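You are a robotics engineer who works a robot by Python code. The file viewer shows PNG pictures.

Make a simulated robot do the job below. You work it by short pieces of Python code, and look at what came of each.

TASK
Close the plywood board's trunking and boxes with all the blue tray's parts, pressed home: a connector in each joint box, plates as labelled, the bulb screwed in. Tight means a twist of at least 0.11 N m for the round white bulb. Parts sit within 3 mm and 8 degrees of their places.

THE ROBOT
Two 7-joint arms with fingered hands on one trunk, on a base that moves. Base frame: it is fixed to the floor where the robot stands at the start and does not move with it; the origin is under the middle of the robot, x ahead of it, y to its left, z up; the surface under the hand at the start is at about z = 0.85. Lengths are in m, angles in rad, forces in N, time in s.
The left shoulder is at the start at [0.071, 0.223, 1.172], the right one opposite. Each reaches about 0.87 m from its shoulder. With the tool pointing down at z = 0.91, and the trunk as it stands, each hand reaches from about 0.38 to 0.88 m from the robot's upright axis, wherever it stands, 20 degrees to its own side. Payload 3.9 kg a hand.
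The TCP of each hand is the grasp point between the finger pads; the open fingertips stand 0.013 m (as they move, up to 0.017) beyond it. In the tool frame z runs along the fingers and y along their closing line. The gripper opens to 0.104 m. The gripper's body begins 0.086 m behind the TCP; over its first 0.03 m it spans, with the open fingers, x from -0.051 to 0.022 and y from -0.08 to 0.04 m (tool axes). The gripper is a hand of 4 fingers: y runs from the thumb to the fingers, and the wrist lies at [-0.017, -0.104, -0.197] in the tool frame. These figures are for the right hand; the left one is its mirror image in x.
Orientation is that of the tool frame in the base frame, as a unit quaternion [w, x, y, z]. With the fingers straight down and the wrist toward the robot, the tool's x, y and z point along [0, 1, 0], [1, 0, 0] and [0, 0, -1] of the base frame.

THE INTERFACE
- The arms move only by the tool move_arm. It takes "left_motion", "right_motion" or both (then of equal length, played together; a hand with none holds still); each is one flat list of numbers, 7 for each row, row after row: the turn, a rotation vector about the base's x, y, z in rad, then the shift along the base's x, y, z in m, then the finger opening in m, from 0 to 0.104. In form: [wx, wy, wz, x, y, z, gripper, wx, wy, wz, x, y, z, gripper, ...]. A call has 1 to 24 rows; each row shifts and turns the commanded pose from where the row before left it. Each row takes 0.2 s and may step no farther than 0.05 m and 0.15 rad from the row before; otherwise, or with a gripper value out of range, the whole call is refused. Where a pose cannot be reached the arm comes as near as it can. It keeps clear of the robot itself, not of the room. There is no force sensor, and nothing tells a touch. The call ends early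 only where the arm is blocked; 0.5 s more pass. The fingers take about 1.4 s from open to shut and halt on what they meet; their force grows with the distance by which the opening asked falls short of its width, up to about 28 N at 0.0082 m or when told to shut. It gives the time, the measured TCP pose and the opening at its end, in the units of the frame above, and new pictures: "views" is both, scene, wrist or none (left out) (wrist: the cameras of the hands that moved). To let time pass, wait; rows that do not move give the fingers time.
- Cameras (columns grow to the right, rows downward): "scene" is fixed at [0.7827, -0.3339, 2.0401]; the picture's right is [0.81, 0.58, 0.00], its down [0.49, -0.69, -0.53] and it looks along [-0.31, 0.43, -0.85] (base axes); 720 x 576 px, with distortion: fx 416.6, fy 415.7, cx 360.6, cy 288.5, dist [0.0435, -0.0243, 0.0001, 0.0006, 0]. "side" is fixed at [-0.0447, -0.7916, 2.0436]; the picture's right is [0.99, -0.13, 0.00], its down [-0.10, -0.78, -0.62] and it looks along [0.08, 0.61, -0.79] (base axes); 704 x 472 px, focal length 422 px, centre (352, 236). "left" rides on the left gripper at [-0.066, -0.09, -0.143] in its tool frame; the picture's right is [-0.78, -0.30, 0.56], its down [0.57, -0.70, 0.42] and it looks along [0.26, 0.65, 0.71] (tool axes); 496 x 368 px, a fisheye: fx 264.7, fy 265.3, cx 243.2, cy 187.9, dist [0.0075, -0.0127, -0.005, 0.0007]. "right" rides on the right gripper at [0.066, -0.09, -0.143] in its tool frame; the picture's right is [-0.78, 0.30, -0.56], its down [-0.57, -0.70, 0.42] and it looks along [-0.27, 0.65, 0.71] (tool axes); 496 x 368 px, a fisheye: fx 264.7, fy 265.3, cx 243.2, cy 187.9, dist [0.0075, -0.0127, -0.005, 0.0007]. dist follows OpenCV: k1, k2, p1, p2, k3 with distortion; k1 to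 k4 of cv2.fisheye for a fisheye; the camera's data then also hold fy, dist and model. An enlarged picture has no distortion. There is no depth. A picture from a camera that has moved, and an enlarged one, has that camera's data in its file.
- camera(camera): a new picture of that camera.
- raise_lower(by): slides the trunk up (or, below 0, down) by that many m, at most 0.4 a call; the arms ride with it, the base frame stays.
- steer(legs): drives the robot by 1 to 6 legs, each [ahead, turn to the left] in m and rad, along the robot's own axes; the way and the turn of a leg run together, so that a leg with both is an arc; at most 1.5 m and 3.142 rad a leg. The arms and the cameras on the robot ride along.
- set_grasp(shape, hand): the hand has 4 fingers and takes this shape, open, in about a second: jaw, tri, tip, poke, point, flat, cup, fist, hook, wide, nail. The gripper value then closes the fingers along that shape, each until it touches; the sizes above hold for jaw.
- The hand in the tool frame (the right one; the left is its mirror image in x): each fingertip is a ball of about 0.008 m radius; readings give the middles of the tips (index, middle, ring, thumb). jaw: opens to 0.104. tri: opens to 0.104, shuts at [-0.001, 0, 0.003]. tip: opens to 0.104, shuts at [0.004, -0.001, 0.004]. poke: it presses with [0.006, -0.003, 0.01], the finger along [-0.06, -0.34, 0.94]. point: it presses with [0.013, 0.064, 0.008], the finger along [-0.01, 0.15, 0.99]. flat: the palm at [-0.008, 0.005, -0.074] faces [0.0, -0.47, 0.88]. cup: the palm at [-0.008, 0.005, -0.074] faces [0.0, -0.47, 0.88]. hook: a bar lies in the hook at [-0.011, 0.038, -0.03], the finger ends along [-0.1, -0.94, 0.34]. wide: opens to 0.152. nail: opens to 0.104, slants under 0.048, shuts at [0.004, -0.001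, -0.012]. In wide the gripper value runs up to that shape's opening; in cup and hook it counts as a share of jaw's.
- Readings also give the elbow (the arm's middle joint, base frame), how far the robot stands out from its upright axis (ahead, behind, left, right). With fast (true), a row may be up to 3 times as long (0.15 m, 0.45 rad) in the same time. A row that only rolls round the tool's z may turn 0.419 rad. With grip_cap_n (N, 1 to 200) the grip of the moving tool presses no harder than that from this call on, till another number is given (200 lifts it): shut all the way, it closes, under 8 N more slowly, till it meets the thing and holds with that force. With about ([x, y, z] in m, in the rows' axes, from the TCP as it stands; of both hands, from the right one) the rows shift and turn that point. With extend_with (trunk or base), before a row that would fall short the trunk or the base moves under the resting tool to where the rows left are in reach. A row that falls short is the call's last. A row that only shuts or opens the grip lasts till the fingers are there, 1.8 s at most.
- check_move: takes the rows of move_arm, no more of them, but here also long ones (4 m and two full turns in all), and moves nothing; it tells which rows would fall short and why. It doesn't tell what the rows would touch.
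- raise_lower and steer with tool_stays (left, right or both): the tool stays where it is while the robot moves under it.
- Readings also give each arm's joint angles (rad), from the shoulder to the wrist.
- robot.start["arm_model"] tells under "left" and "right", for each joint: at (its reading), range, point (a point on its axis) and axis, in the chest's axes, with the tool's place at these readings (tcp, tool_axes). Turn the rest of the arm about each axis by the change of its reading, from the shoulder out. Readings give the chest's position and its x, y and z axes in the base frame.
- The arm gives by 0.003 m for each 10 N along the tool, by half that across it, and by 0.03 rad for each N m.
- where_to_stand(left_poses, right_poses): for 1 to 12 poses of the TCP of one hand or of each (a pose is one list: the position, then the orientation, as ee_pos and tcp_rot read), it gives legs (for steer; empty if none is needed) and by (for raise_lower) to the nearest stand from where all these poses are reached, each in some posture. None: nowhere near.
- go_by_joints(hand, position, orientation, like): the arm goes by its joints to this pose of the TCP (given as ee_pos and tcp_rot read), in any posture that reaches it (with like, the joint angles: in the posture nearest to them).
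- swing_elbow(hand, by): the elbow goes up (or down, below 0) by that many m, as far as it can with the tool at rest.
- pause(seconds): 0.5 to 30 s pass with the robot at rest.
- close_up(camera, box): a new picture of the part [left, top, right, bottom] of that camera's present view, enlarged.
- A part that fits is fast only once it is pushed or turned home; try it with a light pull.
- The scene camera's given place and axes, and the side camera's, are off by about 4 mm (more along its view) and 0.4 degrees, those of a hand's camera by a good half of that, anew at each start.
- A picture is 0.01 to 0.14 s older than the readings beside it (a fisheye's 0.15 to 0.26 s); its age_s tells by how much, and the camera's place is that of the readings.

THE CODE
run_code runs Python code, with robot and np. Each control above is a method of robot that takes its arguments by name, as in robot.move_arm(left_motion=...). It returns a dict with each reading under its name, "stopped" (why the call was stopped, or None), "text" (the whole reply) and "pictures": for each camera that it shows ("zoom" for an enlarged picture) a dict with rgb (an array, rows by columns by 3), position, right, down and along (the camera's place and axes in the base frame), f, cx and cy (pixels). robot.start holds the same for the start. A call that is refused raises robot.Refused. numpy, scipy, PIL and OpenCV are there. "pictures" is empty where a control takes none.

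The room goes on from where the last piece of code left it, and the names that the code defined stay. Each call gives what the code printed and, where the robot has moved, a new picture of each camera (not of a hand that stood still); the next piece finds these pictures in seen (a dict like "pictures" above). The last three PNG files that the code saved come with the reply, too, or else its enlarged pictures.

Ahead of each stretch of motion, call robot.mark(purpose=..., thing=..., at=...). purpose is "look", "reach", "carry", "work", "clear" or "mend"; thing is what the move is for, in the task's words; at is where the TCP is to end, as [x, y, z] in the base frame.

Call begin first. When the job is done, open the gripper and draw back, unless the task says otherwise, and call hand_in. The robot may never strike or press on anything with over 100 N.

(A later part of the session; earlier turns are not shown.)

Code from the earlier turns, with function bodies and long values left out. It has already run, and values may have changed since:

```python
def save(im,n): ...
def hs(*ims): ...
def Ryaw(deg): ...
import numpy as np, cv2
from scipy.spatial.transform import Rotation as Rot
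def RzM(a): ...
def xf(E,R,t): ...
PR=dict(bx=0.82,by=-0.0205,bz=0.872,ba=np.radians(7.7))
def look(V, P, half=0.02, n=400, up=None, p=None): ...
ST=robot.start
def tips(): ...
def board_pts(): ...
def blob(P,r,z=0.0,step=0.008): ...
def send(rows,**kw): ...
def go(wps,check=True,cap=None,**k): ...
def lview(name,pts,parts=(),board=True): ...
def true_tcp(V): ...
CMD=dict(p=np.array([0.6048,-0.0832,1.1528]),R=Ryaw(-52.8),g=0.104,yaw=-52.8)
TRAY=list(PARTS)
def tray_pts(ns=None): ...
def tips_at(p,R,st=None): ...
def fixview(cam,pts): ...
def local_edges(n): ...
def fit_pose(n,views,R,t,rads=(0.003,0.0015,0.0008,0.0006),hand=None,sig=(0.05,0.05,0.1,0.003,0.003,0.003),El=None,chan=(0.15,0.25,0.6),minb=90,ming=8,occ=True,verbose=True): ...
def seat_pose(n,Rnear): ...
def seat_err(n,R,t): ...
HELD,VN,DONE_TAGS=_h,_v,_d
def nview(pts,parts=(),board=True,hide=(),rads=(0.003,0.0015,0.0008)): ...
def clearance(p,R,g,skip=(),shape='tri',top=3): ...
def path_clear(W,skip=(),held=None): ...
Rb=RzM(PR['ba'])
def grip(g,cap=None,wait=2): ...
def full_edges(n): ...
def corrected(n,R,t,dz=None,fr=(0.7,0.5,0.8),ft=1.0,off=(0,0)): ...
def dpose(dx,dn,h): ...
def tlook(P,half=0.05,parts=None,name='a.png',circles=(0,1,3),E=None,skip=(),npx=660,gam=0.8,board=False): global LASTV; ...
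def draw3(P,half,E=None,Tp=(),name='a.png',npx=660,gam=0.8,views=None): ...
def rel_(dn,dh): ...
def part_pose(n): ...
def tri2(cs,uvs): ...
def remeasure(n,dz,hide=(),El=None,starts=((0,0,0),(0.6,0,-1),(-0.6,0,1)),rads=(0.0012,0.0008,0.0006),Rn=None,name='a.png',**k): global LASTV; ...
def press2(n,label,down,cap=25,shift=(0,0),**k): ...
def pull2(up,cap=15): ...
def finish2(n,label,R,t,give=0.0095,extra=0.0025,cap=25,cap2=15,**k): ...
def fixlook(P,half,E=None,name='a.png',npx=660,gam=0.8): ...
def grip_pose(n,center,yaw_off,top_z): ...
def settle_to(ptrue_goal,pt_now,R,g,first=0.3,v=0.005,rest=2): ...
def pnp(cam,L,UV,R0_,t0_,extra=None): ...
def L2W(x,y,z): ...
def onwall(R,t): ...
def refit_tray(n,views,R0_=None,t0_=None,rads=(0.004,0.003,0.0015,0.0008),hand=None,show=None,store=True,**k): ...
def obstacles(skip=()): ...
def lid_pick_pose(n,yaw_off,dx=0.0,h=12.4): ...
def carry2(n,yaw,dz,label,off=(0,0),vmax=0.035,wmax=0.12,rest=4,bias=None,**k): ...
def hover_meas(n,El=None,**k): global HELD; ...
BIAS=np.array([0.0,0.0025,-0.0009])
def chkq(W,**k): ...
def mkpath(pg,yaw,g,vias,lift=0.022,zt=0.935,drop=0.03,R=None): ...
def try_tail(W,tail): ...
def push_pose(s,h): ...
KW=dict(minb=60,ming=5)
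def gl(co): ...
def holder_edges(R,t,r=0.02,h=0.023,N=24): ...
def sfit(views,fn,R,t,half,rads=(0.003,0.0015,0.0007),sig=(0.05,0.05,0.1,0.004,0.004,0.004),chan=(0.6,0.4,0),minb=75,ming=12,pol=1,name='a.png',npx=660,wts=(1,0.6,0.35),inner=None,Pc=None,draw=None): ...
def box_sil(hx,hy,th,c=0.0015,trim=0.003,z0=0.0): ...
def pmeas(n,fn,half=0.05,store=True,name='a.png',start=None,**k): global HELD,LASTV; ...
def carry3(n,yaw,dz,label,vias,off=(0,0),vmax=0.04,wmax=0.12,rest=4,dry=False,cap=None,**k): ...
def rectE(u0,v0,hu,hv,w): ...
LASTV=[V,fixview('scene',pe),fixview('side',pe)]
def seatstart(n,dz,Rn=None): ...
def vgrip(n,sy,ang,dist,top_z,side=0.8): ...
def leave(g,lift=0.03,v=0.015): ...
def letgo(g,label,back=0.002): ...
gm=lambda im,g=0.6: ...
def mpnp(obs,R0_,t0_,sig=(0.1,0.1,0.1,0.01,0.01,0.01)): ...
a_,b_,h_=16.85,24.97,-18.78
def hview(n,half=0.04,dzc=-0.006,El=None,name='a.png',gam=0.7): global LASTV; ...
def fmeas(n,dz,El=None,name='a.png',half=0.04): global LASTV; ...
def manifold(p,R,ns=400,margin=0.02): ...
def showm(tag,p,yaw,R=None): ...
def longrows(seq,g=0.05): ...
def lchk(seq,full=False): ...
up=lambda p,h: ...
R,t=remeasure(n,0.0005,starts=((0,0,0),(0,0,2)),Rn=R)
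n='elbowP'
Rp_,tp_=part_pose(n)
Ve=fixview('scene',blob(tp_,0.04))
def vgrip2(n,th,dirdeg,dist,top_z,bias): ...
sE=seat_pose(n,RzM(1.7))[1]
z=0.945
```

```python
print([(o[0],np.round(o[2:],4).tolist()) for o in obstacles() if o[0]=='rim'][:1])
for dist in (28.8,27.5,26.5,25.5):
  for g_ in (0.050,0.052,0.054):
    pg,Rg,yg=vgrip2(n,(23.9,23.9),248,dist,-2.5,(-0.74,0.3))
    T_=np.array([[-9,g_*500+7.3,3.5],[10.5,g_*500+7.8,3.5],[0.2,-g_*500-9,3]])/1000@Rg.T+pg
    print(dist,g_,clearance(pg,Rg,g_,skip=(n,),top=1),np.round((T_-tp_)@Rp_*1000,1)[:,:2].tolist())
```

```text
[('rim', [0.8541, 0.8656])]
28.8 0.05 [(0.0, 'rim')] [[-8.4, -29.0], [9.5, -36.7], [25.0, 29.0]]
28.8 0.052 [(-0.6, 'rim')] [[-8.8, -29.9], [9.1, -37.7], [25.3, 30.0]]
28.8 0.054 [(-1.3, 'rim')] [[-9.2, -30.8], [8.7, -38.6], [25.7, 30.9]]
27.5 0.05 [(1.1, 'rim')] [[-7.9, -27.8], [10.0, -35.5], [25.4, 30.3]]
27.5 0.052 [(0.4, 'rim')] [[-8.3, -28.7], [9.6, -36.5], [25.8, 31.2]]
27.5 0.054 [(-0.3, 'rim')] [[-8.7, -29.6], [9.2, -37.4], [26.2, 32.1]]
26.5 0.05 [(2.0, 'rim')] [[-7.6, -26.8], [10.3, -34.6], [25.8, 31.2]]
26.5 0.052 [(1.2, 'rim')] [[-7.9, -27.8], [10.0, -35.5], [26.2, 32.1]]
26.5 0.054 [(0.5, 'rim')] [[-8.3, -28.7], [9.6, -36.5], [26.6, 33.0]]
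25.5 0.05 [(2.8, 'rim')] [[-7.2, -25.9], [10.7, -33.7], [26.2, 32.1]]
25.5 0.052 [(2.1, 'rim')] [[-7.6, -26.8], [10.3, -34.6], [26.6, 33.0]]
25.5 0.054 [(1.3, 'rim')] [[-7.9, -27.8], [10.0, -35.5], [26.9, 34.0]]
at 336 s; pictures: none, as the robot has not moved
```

```python
pg,Rg,yg=vgrip2(n,(23.9,23.9),248,26.5,-2.5,(-0.74,0.3)); yg-=360
letgo(0.040,'long trunking lid')
ph=pg+np.array([0,0,0.016])-BIAS
W=mkpath(ph,yg,0.050,[(700,-235,-88),(620,-50,-113),(500,110,-146)],lift=0.045,zt=0.95,drop=0.025); W[0]=W[0][:2]+(0.042,)+W[0][3:]
path_clear(W,skip=(n,)); ok=chkq(W); print(ok)
if ok[0]:
    robot.mark(purpose='reach',thing='elbow fitting',at=[float(x) for x in pg])
    go(W,check=False,rest=4)
    EE=np.array(list(local_edges(n))+[(e[0],e[0]-np.array([0,0,0.0188]),e[2]) for e in local_edges(n)])
    pt,Rt,Tp=tlook(tp_+np.array([0,0,-0.005]),0.05,E=xf(EE,Rp_,tp_))
    print(np.round((pt-pg)*1000,1), np.round((Tp-tp_)@Rp_*1000,1))
```

```text
rows 21 7:runA 21 37 16 19 20 23 50 50 53 50 53 66 74 62 49 36 23 16 13 13
(True, '')
t 342.4 tcp [413.6 158.5 886.5] yaw -169.29 tilt [ 0.18 -0.15] gap 48.9 q [-1.11  0.68  0.54  2.37  1.5  -1.78 -2.13] elbow [0.23 0.35 1.18] chest z 1.270
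   read-cmd [-1.   1.8 -0.7] dyaw 0.29
L129 12 med 0.077 d [ 0.13 -0.06 -0.12  1.1   0.85 -0.5 ]
L129 seen-cmd [ 1.13  0.72 -0.62] rot [0.  0.2 0. ]
[ 1.1 -1.8 16.3] [[ -6.9 -26.8   9.6]
 [ 12.1 -34.1   9.4]
 [ 45.1  -5.2  67.6]
 [ 27.4  30.2  11.3]]
at 342 s; pictures: scene, left, side, a.png
```

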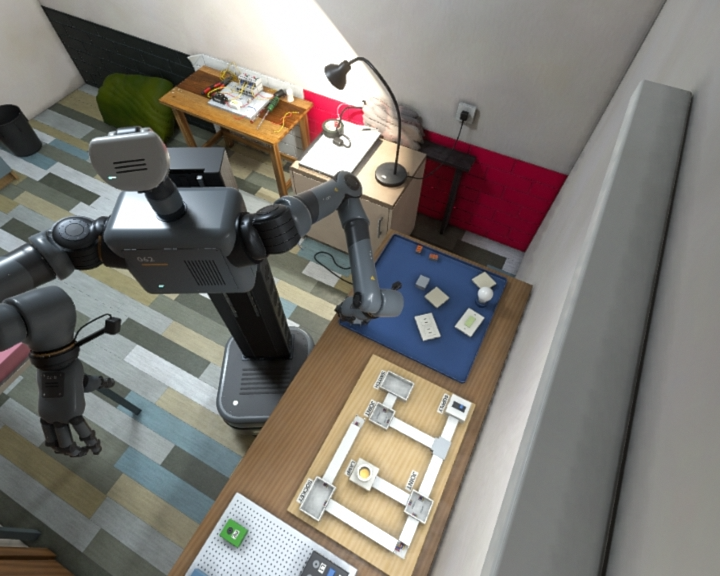

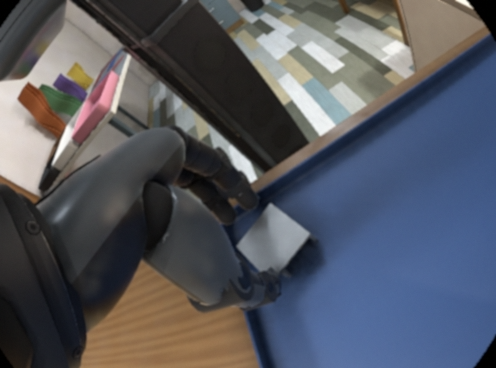

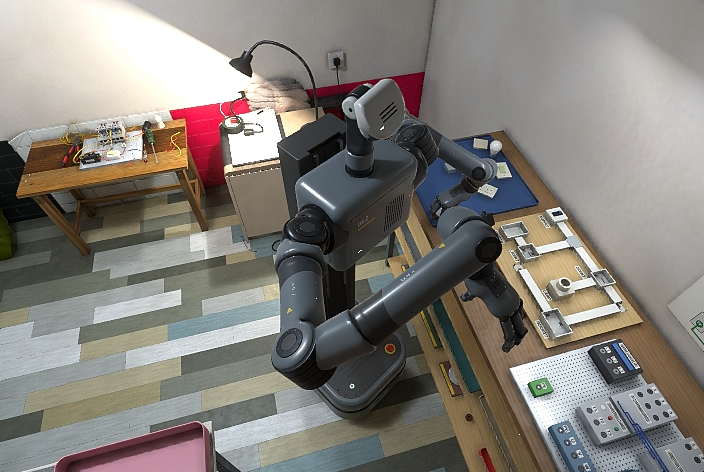

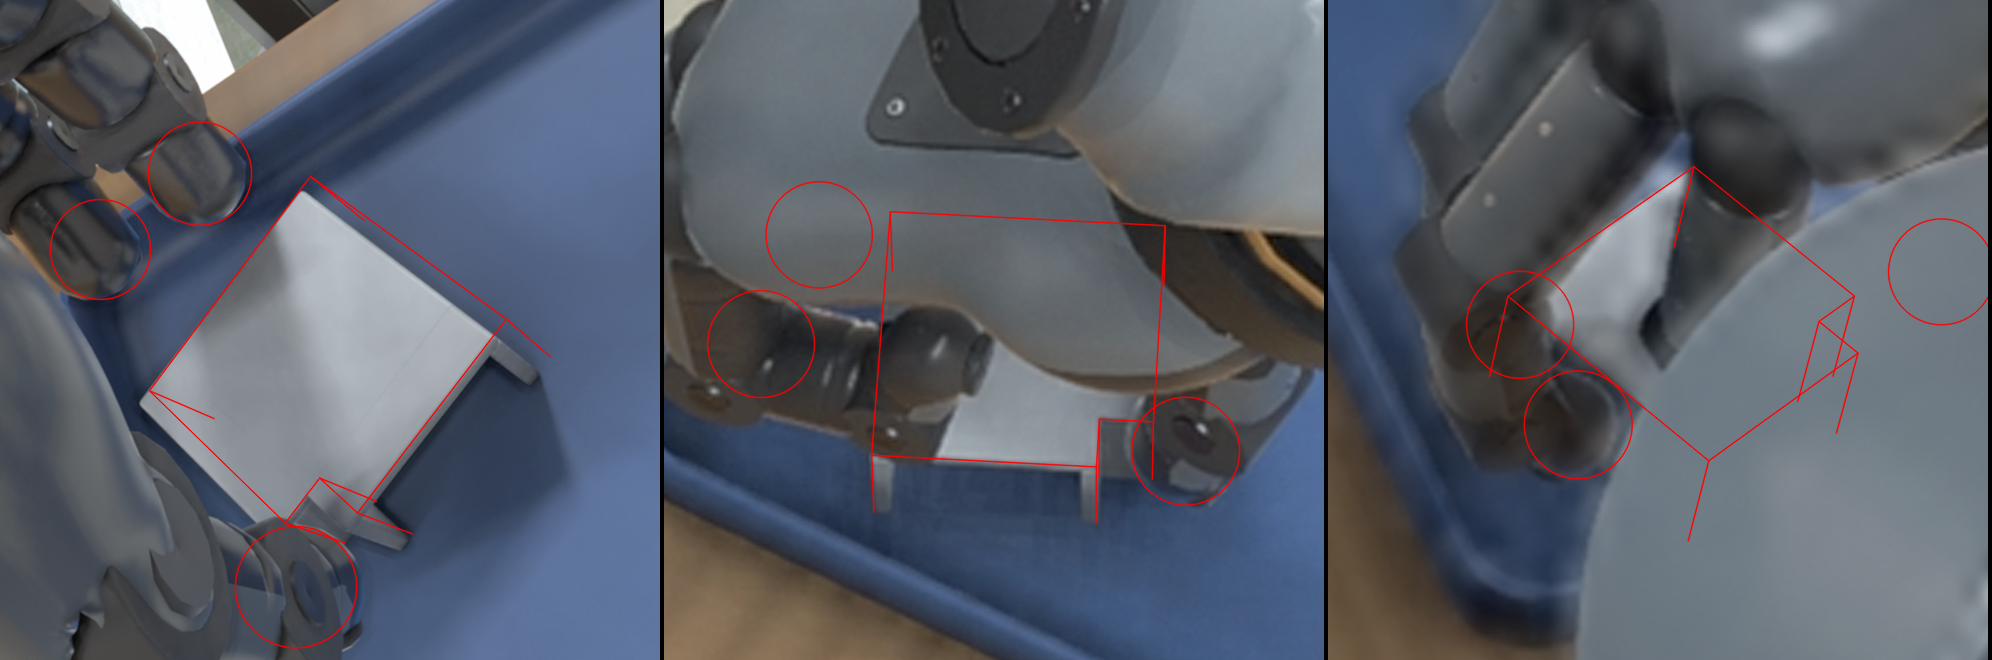

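```python
def tlook2(P,half=0.05,parts=None,name='a.png',circles=(0,1,3),E=None,rads=(0.006,0.003,0.0015,0.0008),board=False,gam=0.8):
    global LASTV
    parts=[n for n in (TRAY if parts is None else parts) if n not in ('c1','c2')]
    pts=np.concatenate([blob(P,half*0.9),blob(CMD['p'],0.03)]+([tray_pts(parts)] if parts else [])+([board_pts()] if board else []))
    V=nview(pts,parts=parts,board=board,rads=rads)
    p,R=true_tcp(V); Tp=np.array(tips_at(p,R))
    LASTV=[V,fixview('scene',blob(P,half)),fixview('side',blob(P,half))]
    draw3(P,half,E,Tp[list(circles)],name,660,gam)
    return p,R,Tp
pt,Rt,Tp=tlook2(tp_+np.array([0,0,-0.005]),0.05,E=xf(EE,Rp_,tp_))
print(np.round((pt-pg)*1000,1), np.round((Tp-tp_)@Rp_*1000,1))
```

```text
L130 25 med 0.067 d [ 0.16 -0.18 -1.03  2.84 -1.23 -0.15]
L130 seen-cmd [-0.45  2.91 -0.95] rot [0.5 0.6 0.7]
[-0.5  0.4 16. ] [[ -9.6 -27.    9.3]
 [  9.4 -34.3   9.1]
 [ 42.4  -5.3  67.2]
 [ 24.7  30.   10.9]]
at 342 s; pictures: a.png
```

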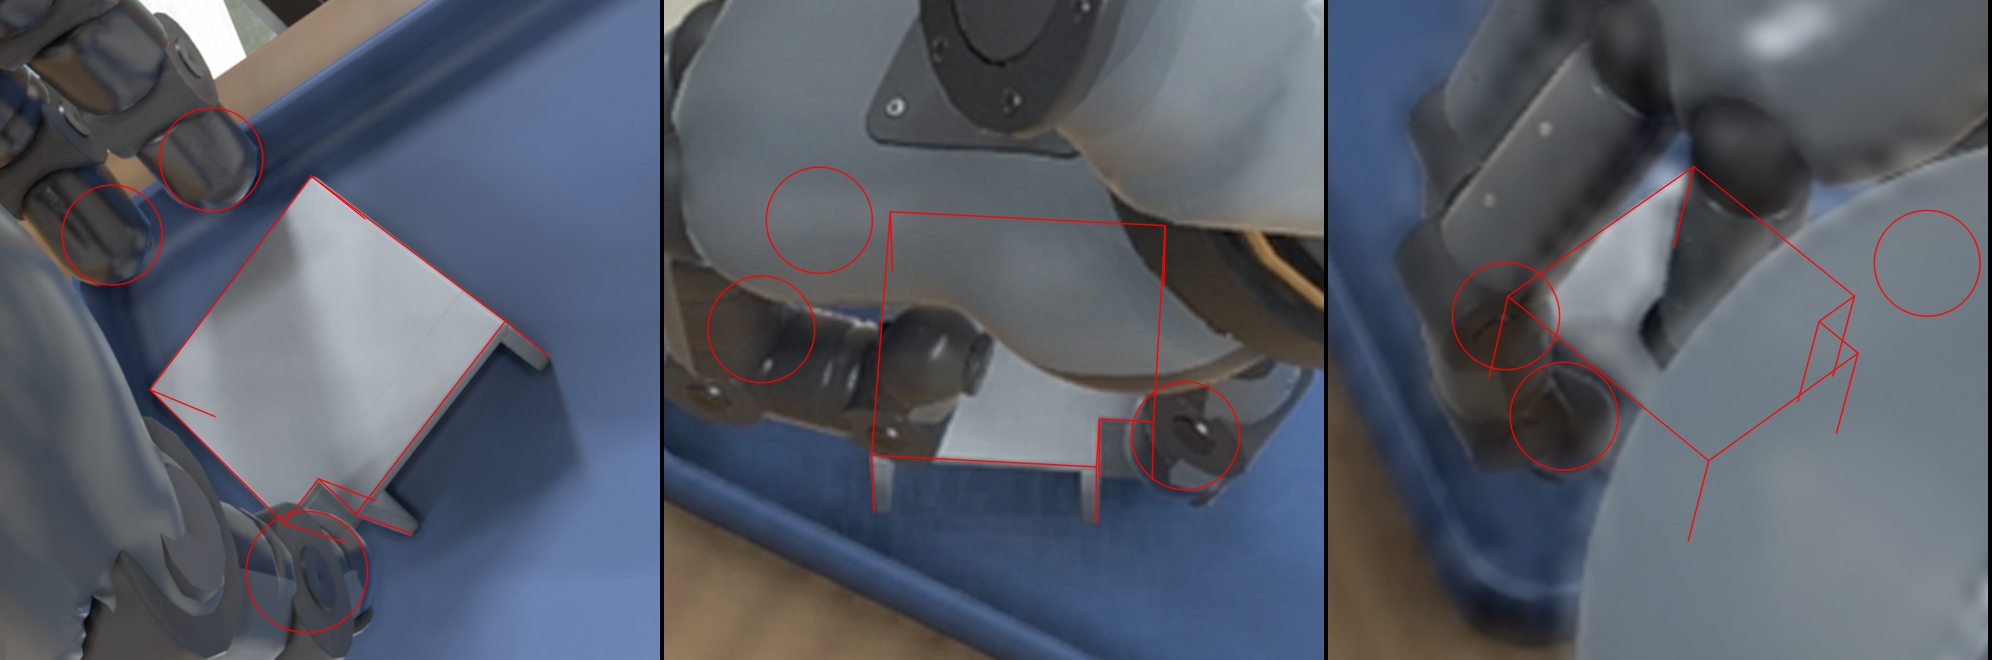

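```python
settle_to(pg,pt,Rg,0.050,v=0.005,rest=1)
sh=Rg@np.array([0,0.002,0])
send([[0,0,0,sh[0],sh[1],0,0.044]],grip_cap_n=7)
HELD=(Rg.T@Rp_,Rg.T@(tp_-pg-sh))
grip(0,cap=7,wait=4)
tp3=np.array(ST['left_fingertips']); 
robot.mark(purpose='carry',thing='elbow fitting',at=[float(x) for x in sE])
go([(CMD['p']+np.array([0,0,0.012]),CMD['R'],0.0,0.006,CMD['yaw'])],rest=3,cap=11); tips()
def hand_only(n,half=0.038,npx=1000,dzc=-0.006):
    """hand view placed by the arm's readings only"""
    global LASTV
    t=CMD['p']+BIAS+CMD['R']@HELD[1]; pe=blob(t,half*1.1)
    parts=[m for m in TRAY if m not in ('c1','c2',n)]
    V=nview(np.concatenate([pe]+([tray_pts(parts)] if parts else [])),parts=parts,board=False,rads=(0.005,0.003,0.0015,0.0008))
    LASTV=[V,fixview('scene',pe),fixview('side',pe)]
    p,Rt=true_tcp(V); R,t=Rt@HELD[0],p+Rt@HELD[1]; Pc=t+np.array([0,0,dzc])
    A=look(LASTV[0],Pc,half,npx); B=look(LASTV[1],Pc,half,880); C_=look(LASTV[2],Pc,half,880)
    save(gm(A[0]),'a.png'); save(hs(gm(B[0]),gm(C_[0])),'b.png')
    return p,Rt,R,t,A[1],B[1],C_[1]
pt,Rt,R,t,camA,camB,camC=hand_only(n)
```

```text
t 343.5 tcp [414.1 158.4 870.1] yaw -169.29 tilt [0.16 0.02] gap 48.9 q [-1.08  0.69  0.48  2.33  1.46 -1.75 -2.14] elbow [0.24 0.35 1.18] chest z 1.270
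   read-cmd [-1.   2.1 -1.2] dyaw 0.29
t 345.9 tcp [411.3 157.6 870.2] yaw -169.29 tilt [0.16 0.02] gap 32.6 q [-1.09  0.68  0.48  2.34  1.46 -1.74 -2.14] elbow [0.24 0.34 1.18] chest z 1.270
tips [[-9.3, 25.4, 3.9], [11.3, 18.2, 3.9], [29.5, -7.0, -60.1], [-0.4, -28.2, 3.5]]
t 347.4 tcp [412.  158.1 882.7] yaw -169.29 tilt [0.16 0.02] gap 30.7 q [-1.1   0.68  0.52  2.37  1.49 -1.77 -2.13] elbow [0.24 0.35 1.18] chest z 1.270
   read-cmd [-1.1  2.2 -0.6] dyaw 0.29
tips [[-9.3, 25.4, 3.9], [11.3, 18.2, 3.9], [30.3, -5.0, -63.2], [0.8, -27.9, 3.1]]
Traceback (most recent call last):
  File "code208", line 20, in <module>
    pt,Rt,R,t,camA,camB,camC=hand_only(n)
                             ~~~~~~~~~^^^
  File "code208", line 14, in hand_only
    V=nview(np.concatenate([pe]+([tray_pts(parts)] if parts else [])),parts=parts,board=False,rads=(0.005,0.003,0.0015,0.0008))
  File "code38", line 8, in nview
    fitview(V,rads); dv(V); return V
    ~~~~~~~^^^^^^^^
ValueError: need at least one array to concatenate
at 347 s; pictures: scene, left, side, 4103_zoom.png, 4104_zoom.png, 4105_zoom.png
```

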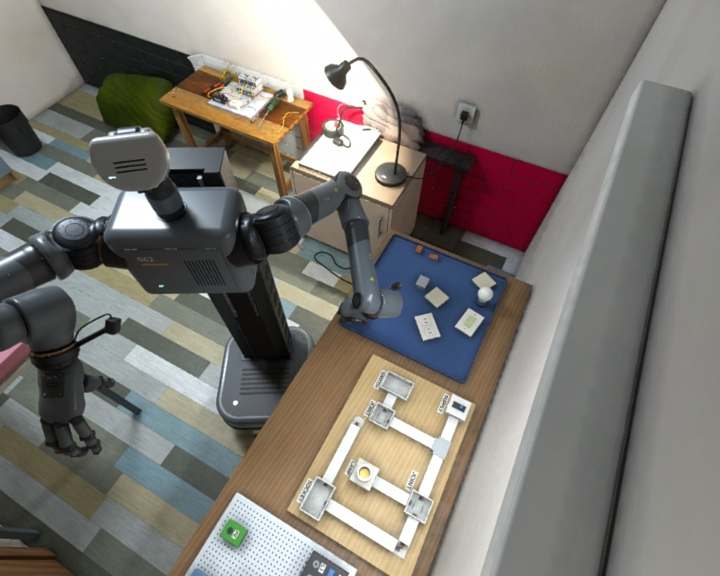

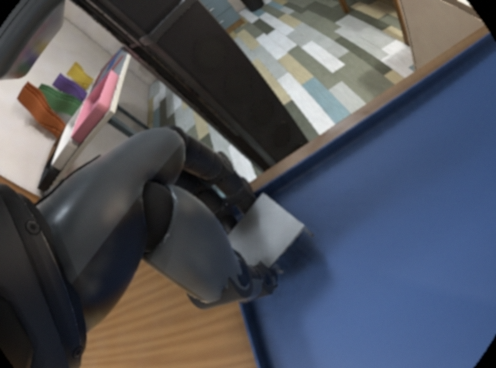

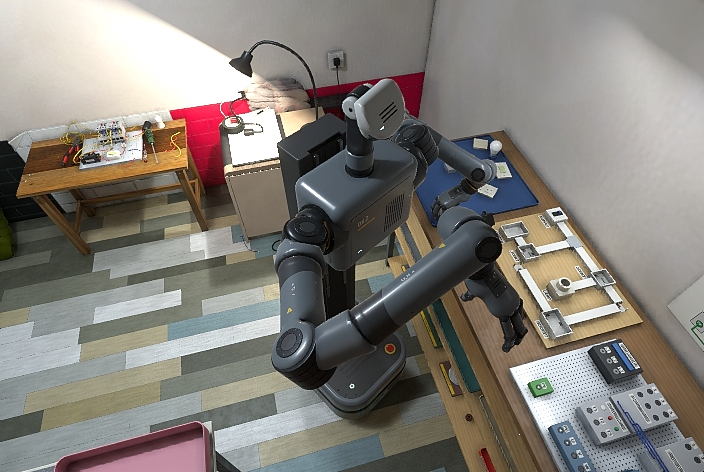

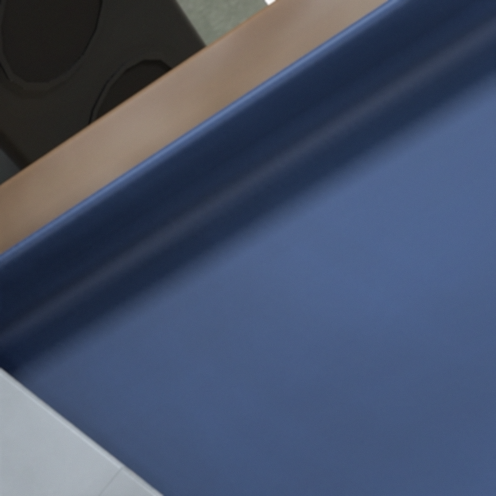

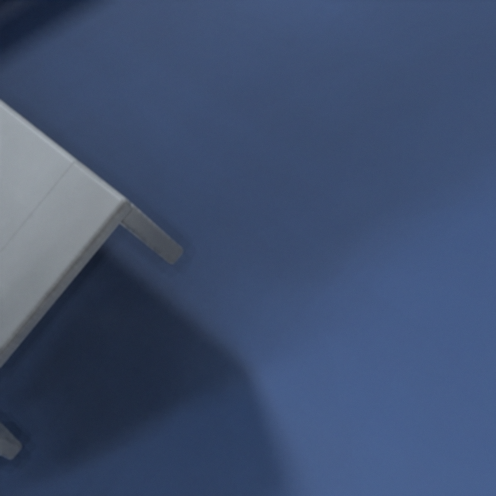

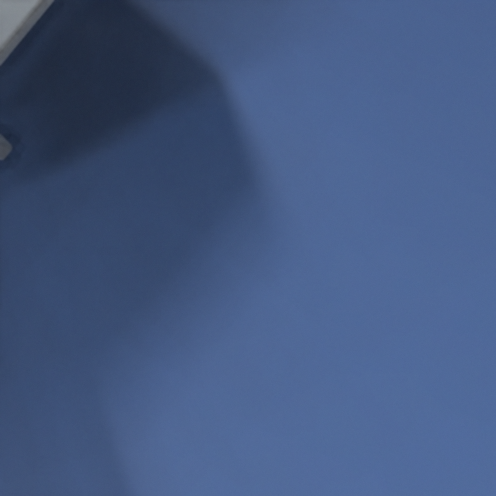

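```python
t=CMD['p']+BIAS+CMD['R']@HELD[1]; pe=blob(t,0.042)
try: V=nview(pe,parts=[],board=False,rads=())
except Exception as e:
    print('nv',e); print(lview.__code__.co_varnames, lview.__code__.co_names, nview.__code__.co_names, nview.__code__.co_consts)
LASTV=[V,fixview('scene',pe),fixview('side',pe)]
pt,Rt=true_tcp(V); R,t=Rt@HELD[0],pt+Rt@HELD[1]; Pc=t+np.array([0,0,-0.006]); print(np.round((pt-CMD['p'])*1000,1))
imA,camA=look(V,Pc,0.038,1100); save(gm(imA),'a.png')
```

```text
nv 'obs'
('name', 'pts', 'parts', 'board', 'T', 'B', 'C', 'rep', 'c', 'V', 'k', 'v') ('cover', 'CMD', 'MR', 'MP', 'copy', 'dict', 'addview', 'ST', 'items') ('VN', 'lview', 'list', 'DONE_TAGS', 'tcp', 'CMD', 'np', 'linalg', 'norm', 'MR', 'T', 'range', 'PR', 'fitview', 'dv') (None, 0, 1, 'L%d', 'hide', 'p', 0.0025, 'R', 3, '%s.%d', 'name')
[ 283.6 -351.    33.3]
at 347 s; pictures: a.png
```

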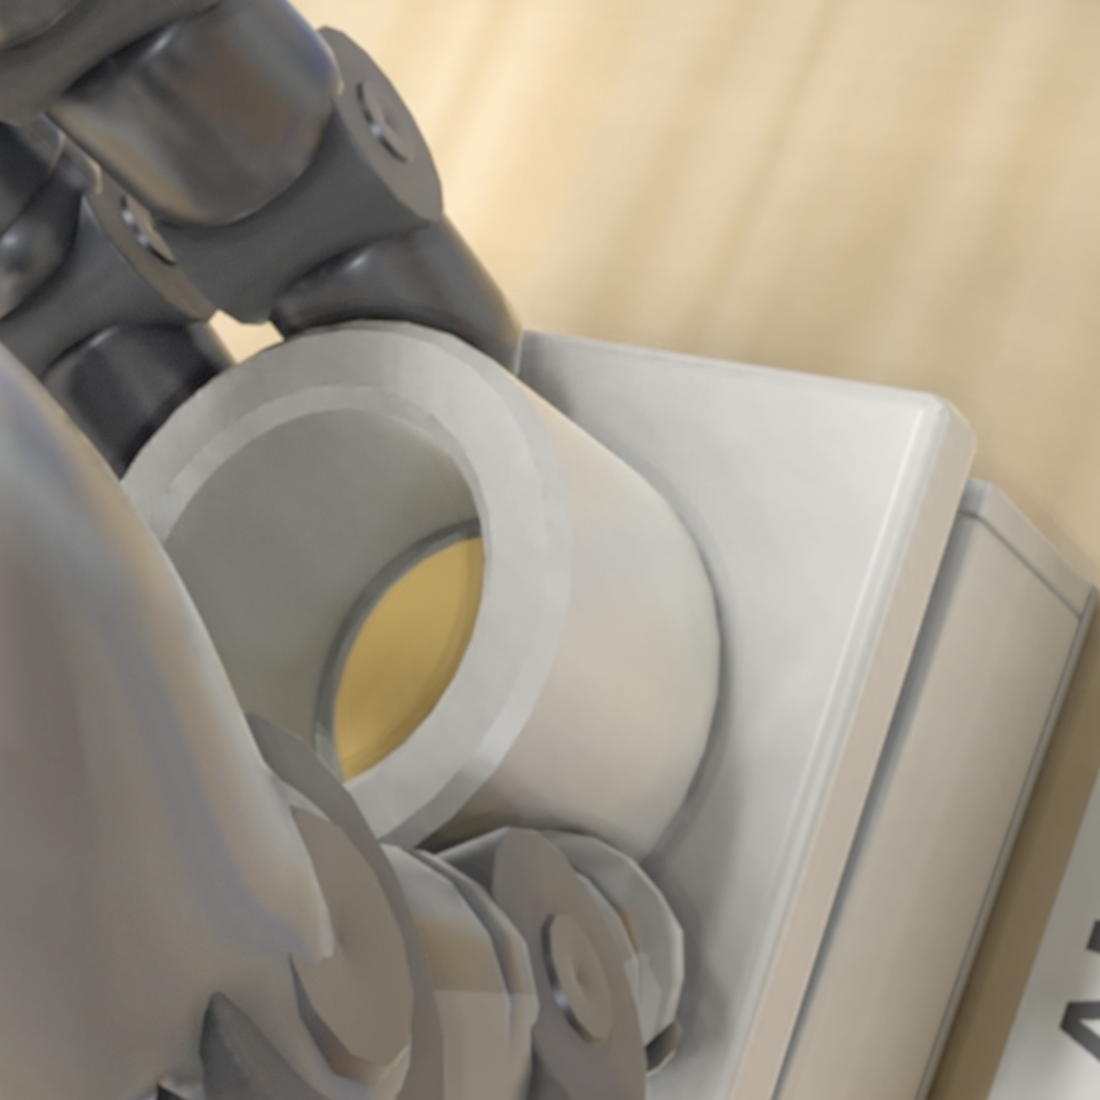

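```python
def rawview(pts):
    VN[0]+=1
    return lview('L%d'%VN[0],pts,[],False)
print(VN)
V=rawview(blob(CMD['p']+BIAS+CMD['R']@HELD[1],0.042))
pt,Rt=true_tcp(V); R,t=Rt@HELD[0],pt+Rt@HELD[1]; Pc=t+np.array([0,0,-0.006]); print(np.round((pt-CMD['p'])*1000,1))
imA,camA=look(V,Pc,0.038,1100); save(gm(imA),'a.png')
```

```text
[132]
[0. 0. 0.]
at 347 s; pictures: a.png
```

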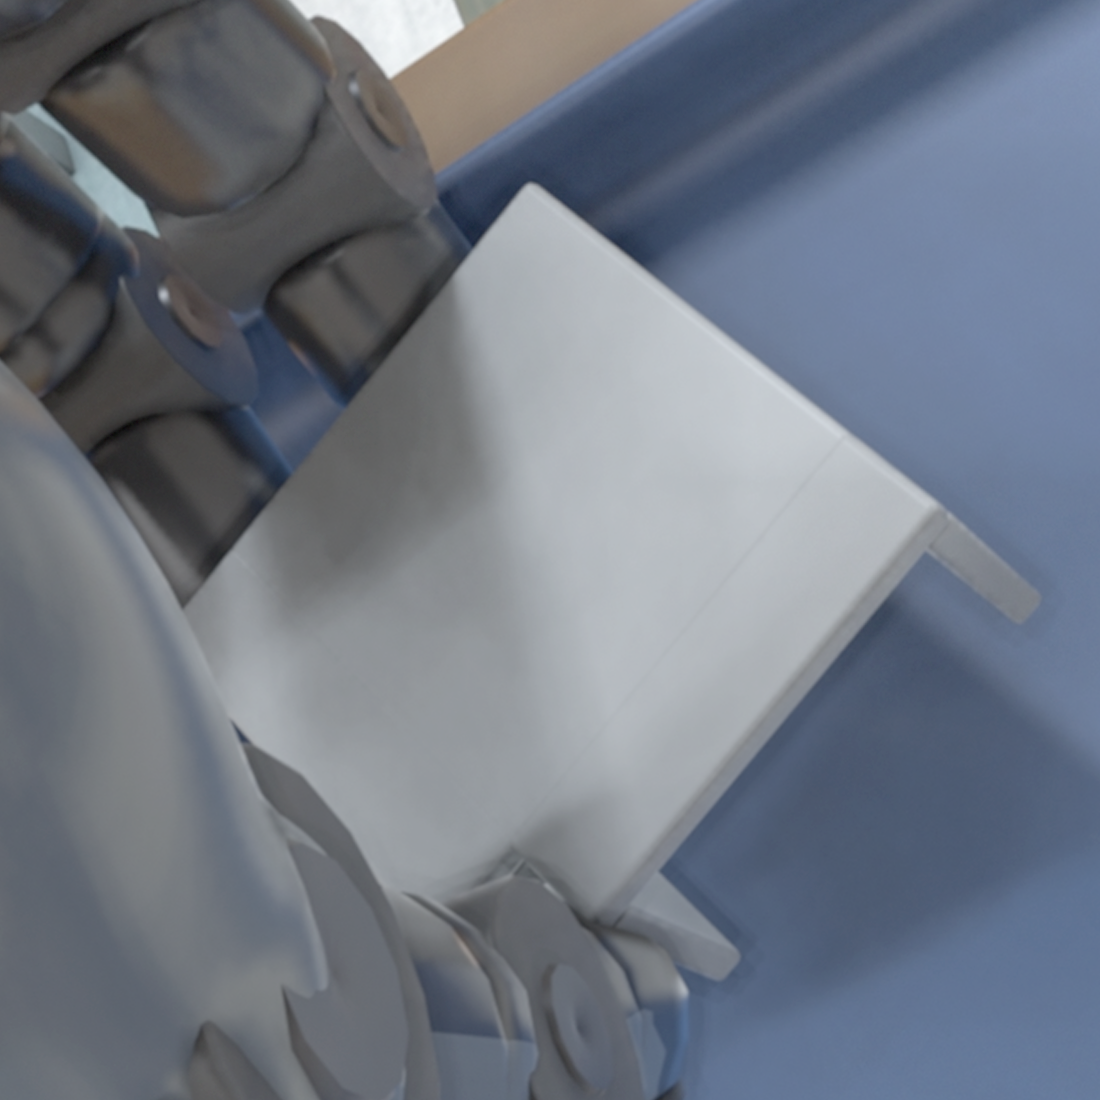

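```python
oA=[((-a_,-a_,0),(530,179)),((-a_,a_,0),(848,432)),((-a_,b_,0),(943,508)),((-a_,b_,h_),(1045,597)),((-a_+2,b_,h_),(1021,627)),((a_-2,b_,h_),(744,957)),((a_,b_,h_),(720,985)),((a_,a_,0),(513,846)),((a_,-a_,0),(233,549)),((a_,b_,0),(592,918))]
R3,t3=mpnp([(camA,1,oA)],R,t,sig=(0.1,0.1,0.1,0.005,0.005,0.0007)); print(np.round(Rt.T@(t3-pt)*1000,2),np.round(np.degrees(Rot.from_matrix(R3@Rp_.T).as_rotvec()),2))
HELD=(Rt.T@R3,Rt.T@(t3-pt)); TRAY.remove(n)
Tp=np.array(tips_at(pt,Rt)); print(np.round((Tp-t3)@R3*1000,1))
if carry3(n,-14,0.022,'elbow fitting',[(500,125,-132),(620,10,-85),(760,-150,-38)],lift=0.03,zt=0.955,drop=0.03,vmax=0.04,wmax=0.12):
    R,t=hview(n,El=EE)
```

```text
res mm*w [0.08, 0.09, 0.33, 0.24, -0.09, -0.13, -0.09, 0.08, 0.24, -0.42, -0.24, 0.01, 0.12, -0.4, 0.01, -0.15, -0.09, 0.08, -0.08, 0.51] 
 moved [-0.81 -0.67 -1.74] [-1.07  1.89  0.49] sd [0.43 0.44 0.25] [0.2  0.17 0.38]
[-14.1    3.29  -2.99] [-0.81 -0.67 -1.74]
[[ -3.3 -22.4  -6.8]
 [ 18.5 -22.8  -7.2]
 [ 45.6  -7.5  59.4]
 [ 24.7  24.1  -6.6]]
rows 26 13 29 40 49 57 66 73 73 64 54 50 50 50 49 49 50 41 29 26 41 36 30 20 10:runA 7:runA 7:runA
t 354.6 tcp [ 860.6 -261.   902. ] yaw -12.34 tilt [-0.88 -0.56] gap 30.3 q [ 0.58  0.63 -0.19  1.    0.24 -1.06  0.8 ] elbow [ 0.49 -0.    1.1 ] chest z 1.269
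   read-cmd [-2.   2.3 -0.2] dyaw 0.24
tips [[-9.3, 25.4, 3.9], [10.9, 17.8, 3.4], [29.7, -4.4, -63.4], [-0.2, -27.1, 3.2]]
L134 84 med 0.046 d [-1.13 -2.29 -1.47 -0.26  2.35 -1.43]
L134 seen-cmd [-2.18  1.69  0.13] rot [ 0.8 -1.   2.7]
  elbowP off seat (u,v,w) mm [-2.24 -0.52 23.02] rot (u,v,w) deg [ 0.04 -0.06  0.15]
at 355 s; pictures: scene, left, side, a.png
```

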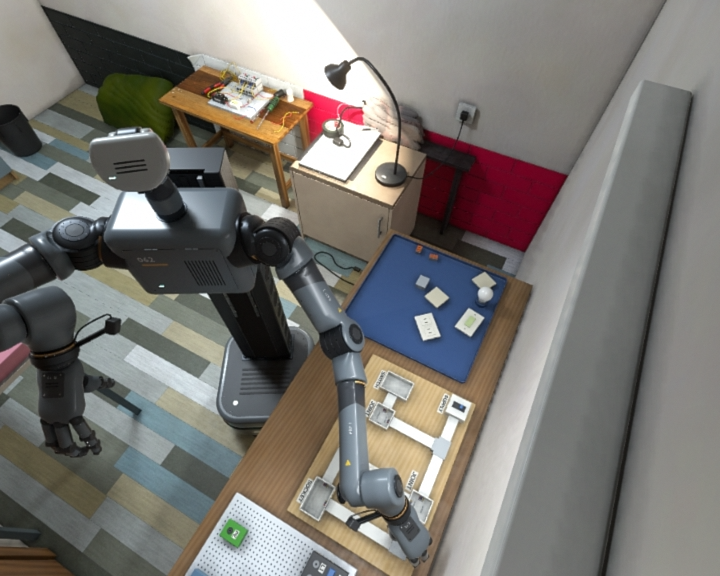

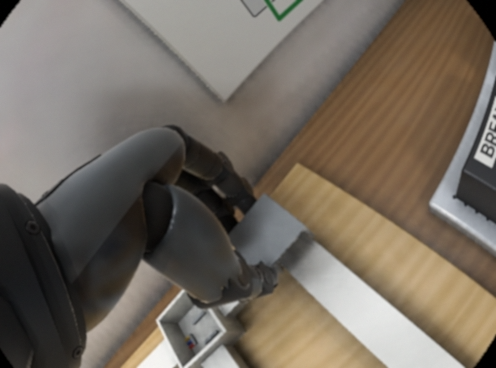

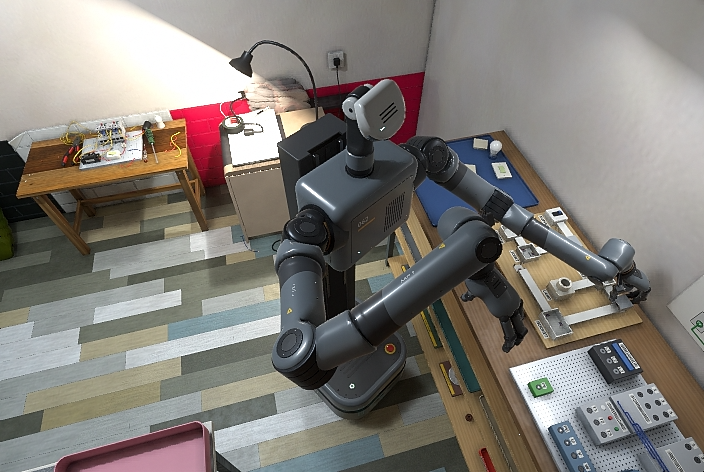

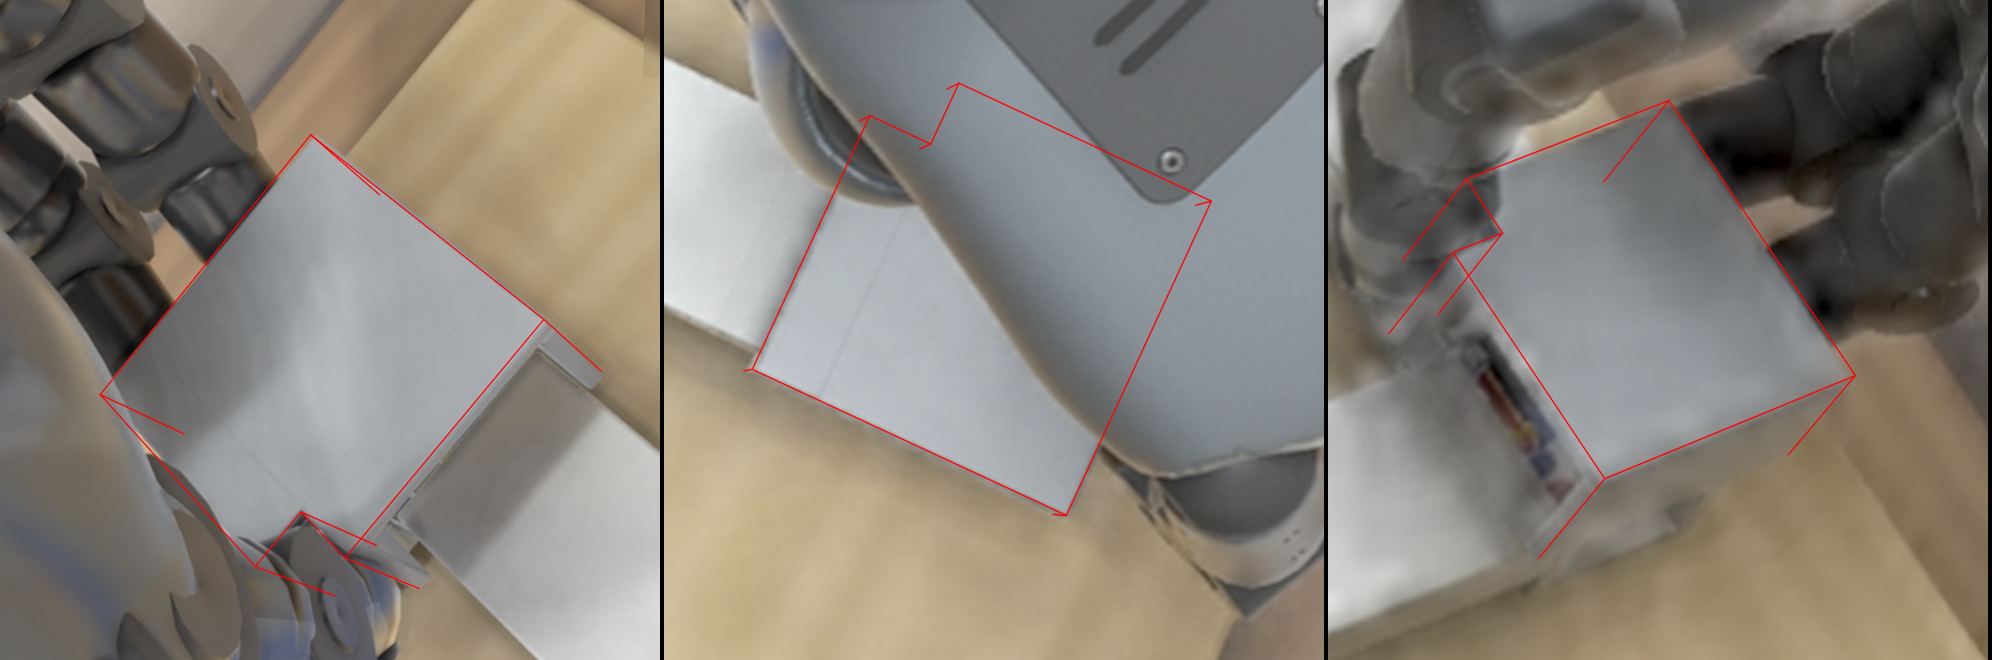

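```python
FK2=dict(rads=(0.001,0.0006),sig=(0.01,0.01,0.02,0.001,0.001,0.001),chan=(-0.3,0,1.0),minb=30,ming=4)
def refine(n,R,t,store=True):
    global HELD
    hand=true_tcp(LASTV[0]); R2,t2=fit_pose(n,LASTV,R,t,hand=hand,**FK2); seat_err(n,R2,t2)
    H2=(hand[1].T@R2,hand[1].T@(t2-hand[0])); print('  in hand',np.round(H2[1]*1000,2))
    if store: HELD=H2
    return R2,t2
R,t=refine(n,R,t)
p1,R1=corrected(n,R,t,0.018,fr=(0.5,0.5,0.7),ft=0.9)
go([(p1,R1,0.0,0.004,CMD['yaw'])],rest=4,blend=False)
R,t=hview(n,El=EE); R,t=refine(n,R,t)
```

```text
fit elbowP [('left', [0, 0, 0, 19, 27, 10], 0.08), ('scene', [0, 0, 0, 14, 27, 4], 0.27), ('side', [0, 0, 0, 11, 27, 8], 0.19)] moved deg [ 0.06 -0.24 -0.46] mm [ 0.22 -0.15 -0.84] sd [0.38 0.22 0.18] [0.12 0.04 0.18]
  elbowP off seat (u,v,w) mm [-2.04 -0.7  22.18] rot (u,v,w) deg [ 0.06 -0.31 -0.3 ]
  in hand [-14.19   3.53  -2.15]
t 355.9 tcp [ 862.1 -259.7  896.9] yaw -12.34 tilt [-1.23 -0.11] gap 30.3 q [ 0.59  0.63 -0.19  0.98  0.25 -1.05  0.8 ] elbow [ 0.49 -0.    1.1 ] chest z 1.269
   read-cmd [-2.2  2.8 -1.1] dyaw 0.02
L135 86 med 0.033 d [-0.4   0.2  -2.37  0.18  2.49 -1.04]
L135 seen-cmd [-2.19  1.5  -0.44] rot [-1.6  0.2  1.8]
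  elbowP off seat (u,v,w) mm [-0.24 -0.24 17.45] rot (u,v,w) deg [-0.09 -0.07 -0.14]
 fit elbowP [('left', [0, 0, 0, 19, 27, 10], 0.08), ('scene', [0, 0, 0, 15, 27, 4], 0.26), ('side', [0, 0, 0, 12, 27, 7], 0.22)] moved deg [-0.19 -0.01 -0.17] mm [-0.14  0.    0.16] sd [0.37 0.21 0.19] [0.11 0.05 0.17]
  elbowP off seat (u,v,w) mm [-0.38 -0.21 17.62] rot (u,v,w) deg [-0.28 -0.05 -0.31]
  in hand [-14.22   3.39  -2.32]
at 356 s; pictures: scene, left, side, a.png
```

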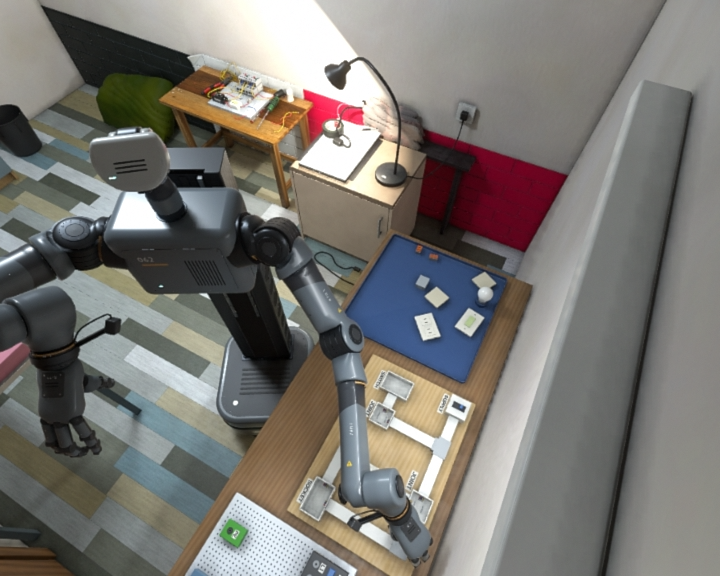

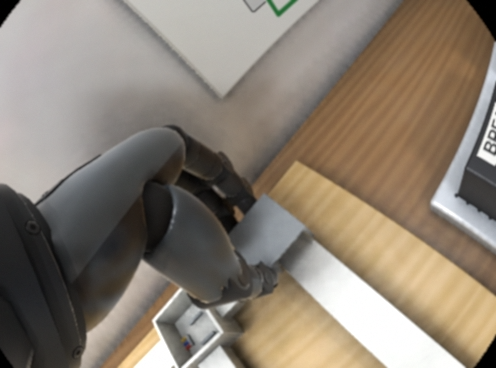

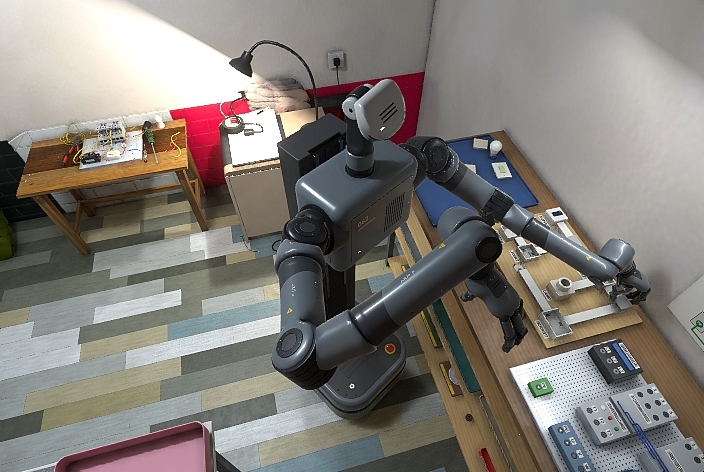

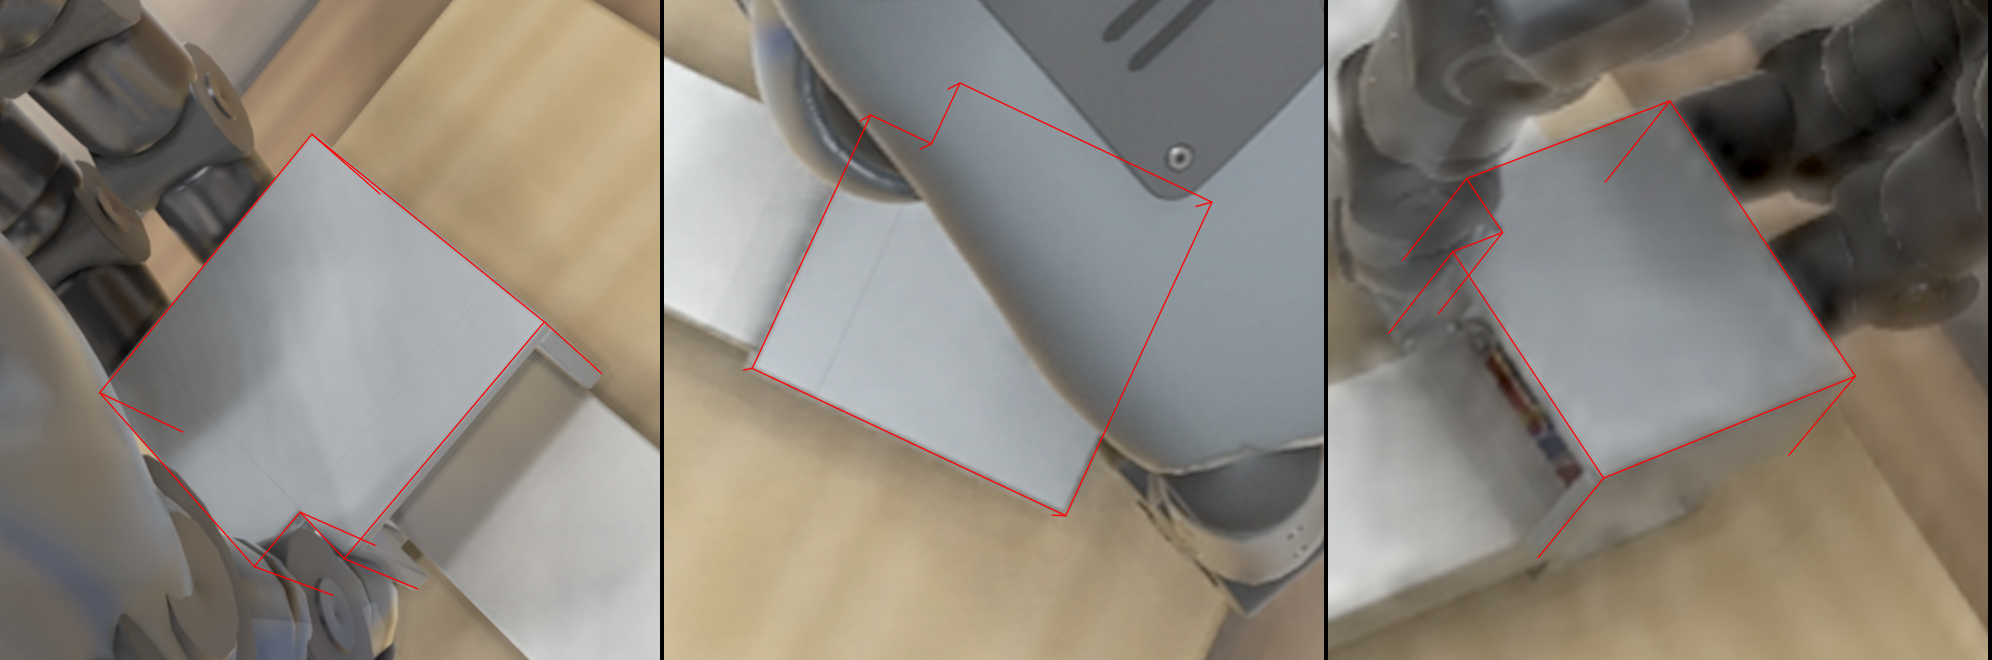

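```python
go([(CMD['p']+Rb@np.array([0.0002,0.0001,-0.0036]),CMD['R'],0.0,0.0018,CMD['yaw'])],rest=3,blend=False)
R,t=hview(n,El=EE); R,t=refine(n,R,t,store=False)
```

```text
t 357.2 tcp [ 862.6 -260.6  893.7] yaw -12.34 tilt [-1.23 -0.11] gap 30.9 q [ 0.59  0.63 -0.19  0.96  0.25 -1.04  0.79] elbow [ 0.49 -0.    1.1 ] chest z 1.269
   read-cmd [-1.9  1.7 -0.7] dyaw 0.02
L136 84 med 0.031 d [-0.23  0.18 -1.   -0.32  1.75 -0.84]
L136 seen-cmd [-1.42  1.36  0.01] rot [-0.7  0.2  0.8]
  elbowP off seat (u,v,w) mm [ 0.55 -0.36 14.46] rot (u,v,w) deg [-0.23 -0.06 -0.37]
 fit elbowP [('left', [0, 0, 0, 19, 27, 9], 0.06), ('scene', [0, 0, 0, 15, 27, 2], 0.25), ('side', [0, 0, 0, 13, 21, 8], 0.32)] moved deg [-0.53  0.03 -0.47] mm [-0.13  0.3   0.38] sd [0.37 0.21 0.18] [0.1  0.05 0.16]
  elbowP off seat (u,v,w) mm [ 0.46 -0.04 14.83] rot (u,v,w) deg [-0.76  0.04 -0.83]
  in hand [-13.95   3.2   -2.7 ]
at 357 s; pictures: scene, side, a.png
```

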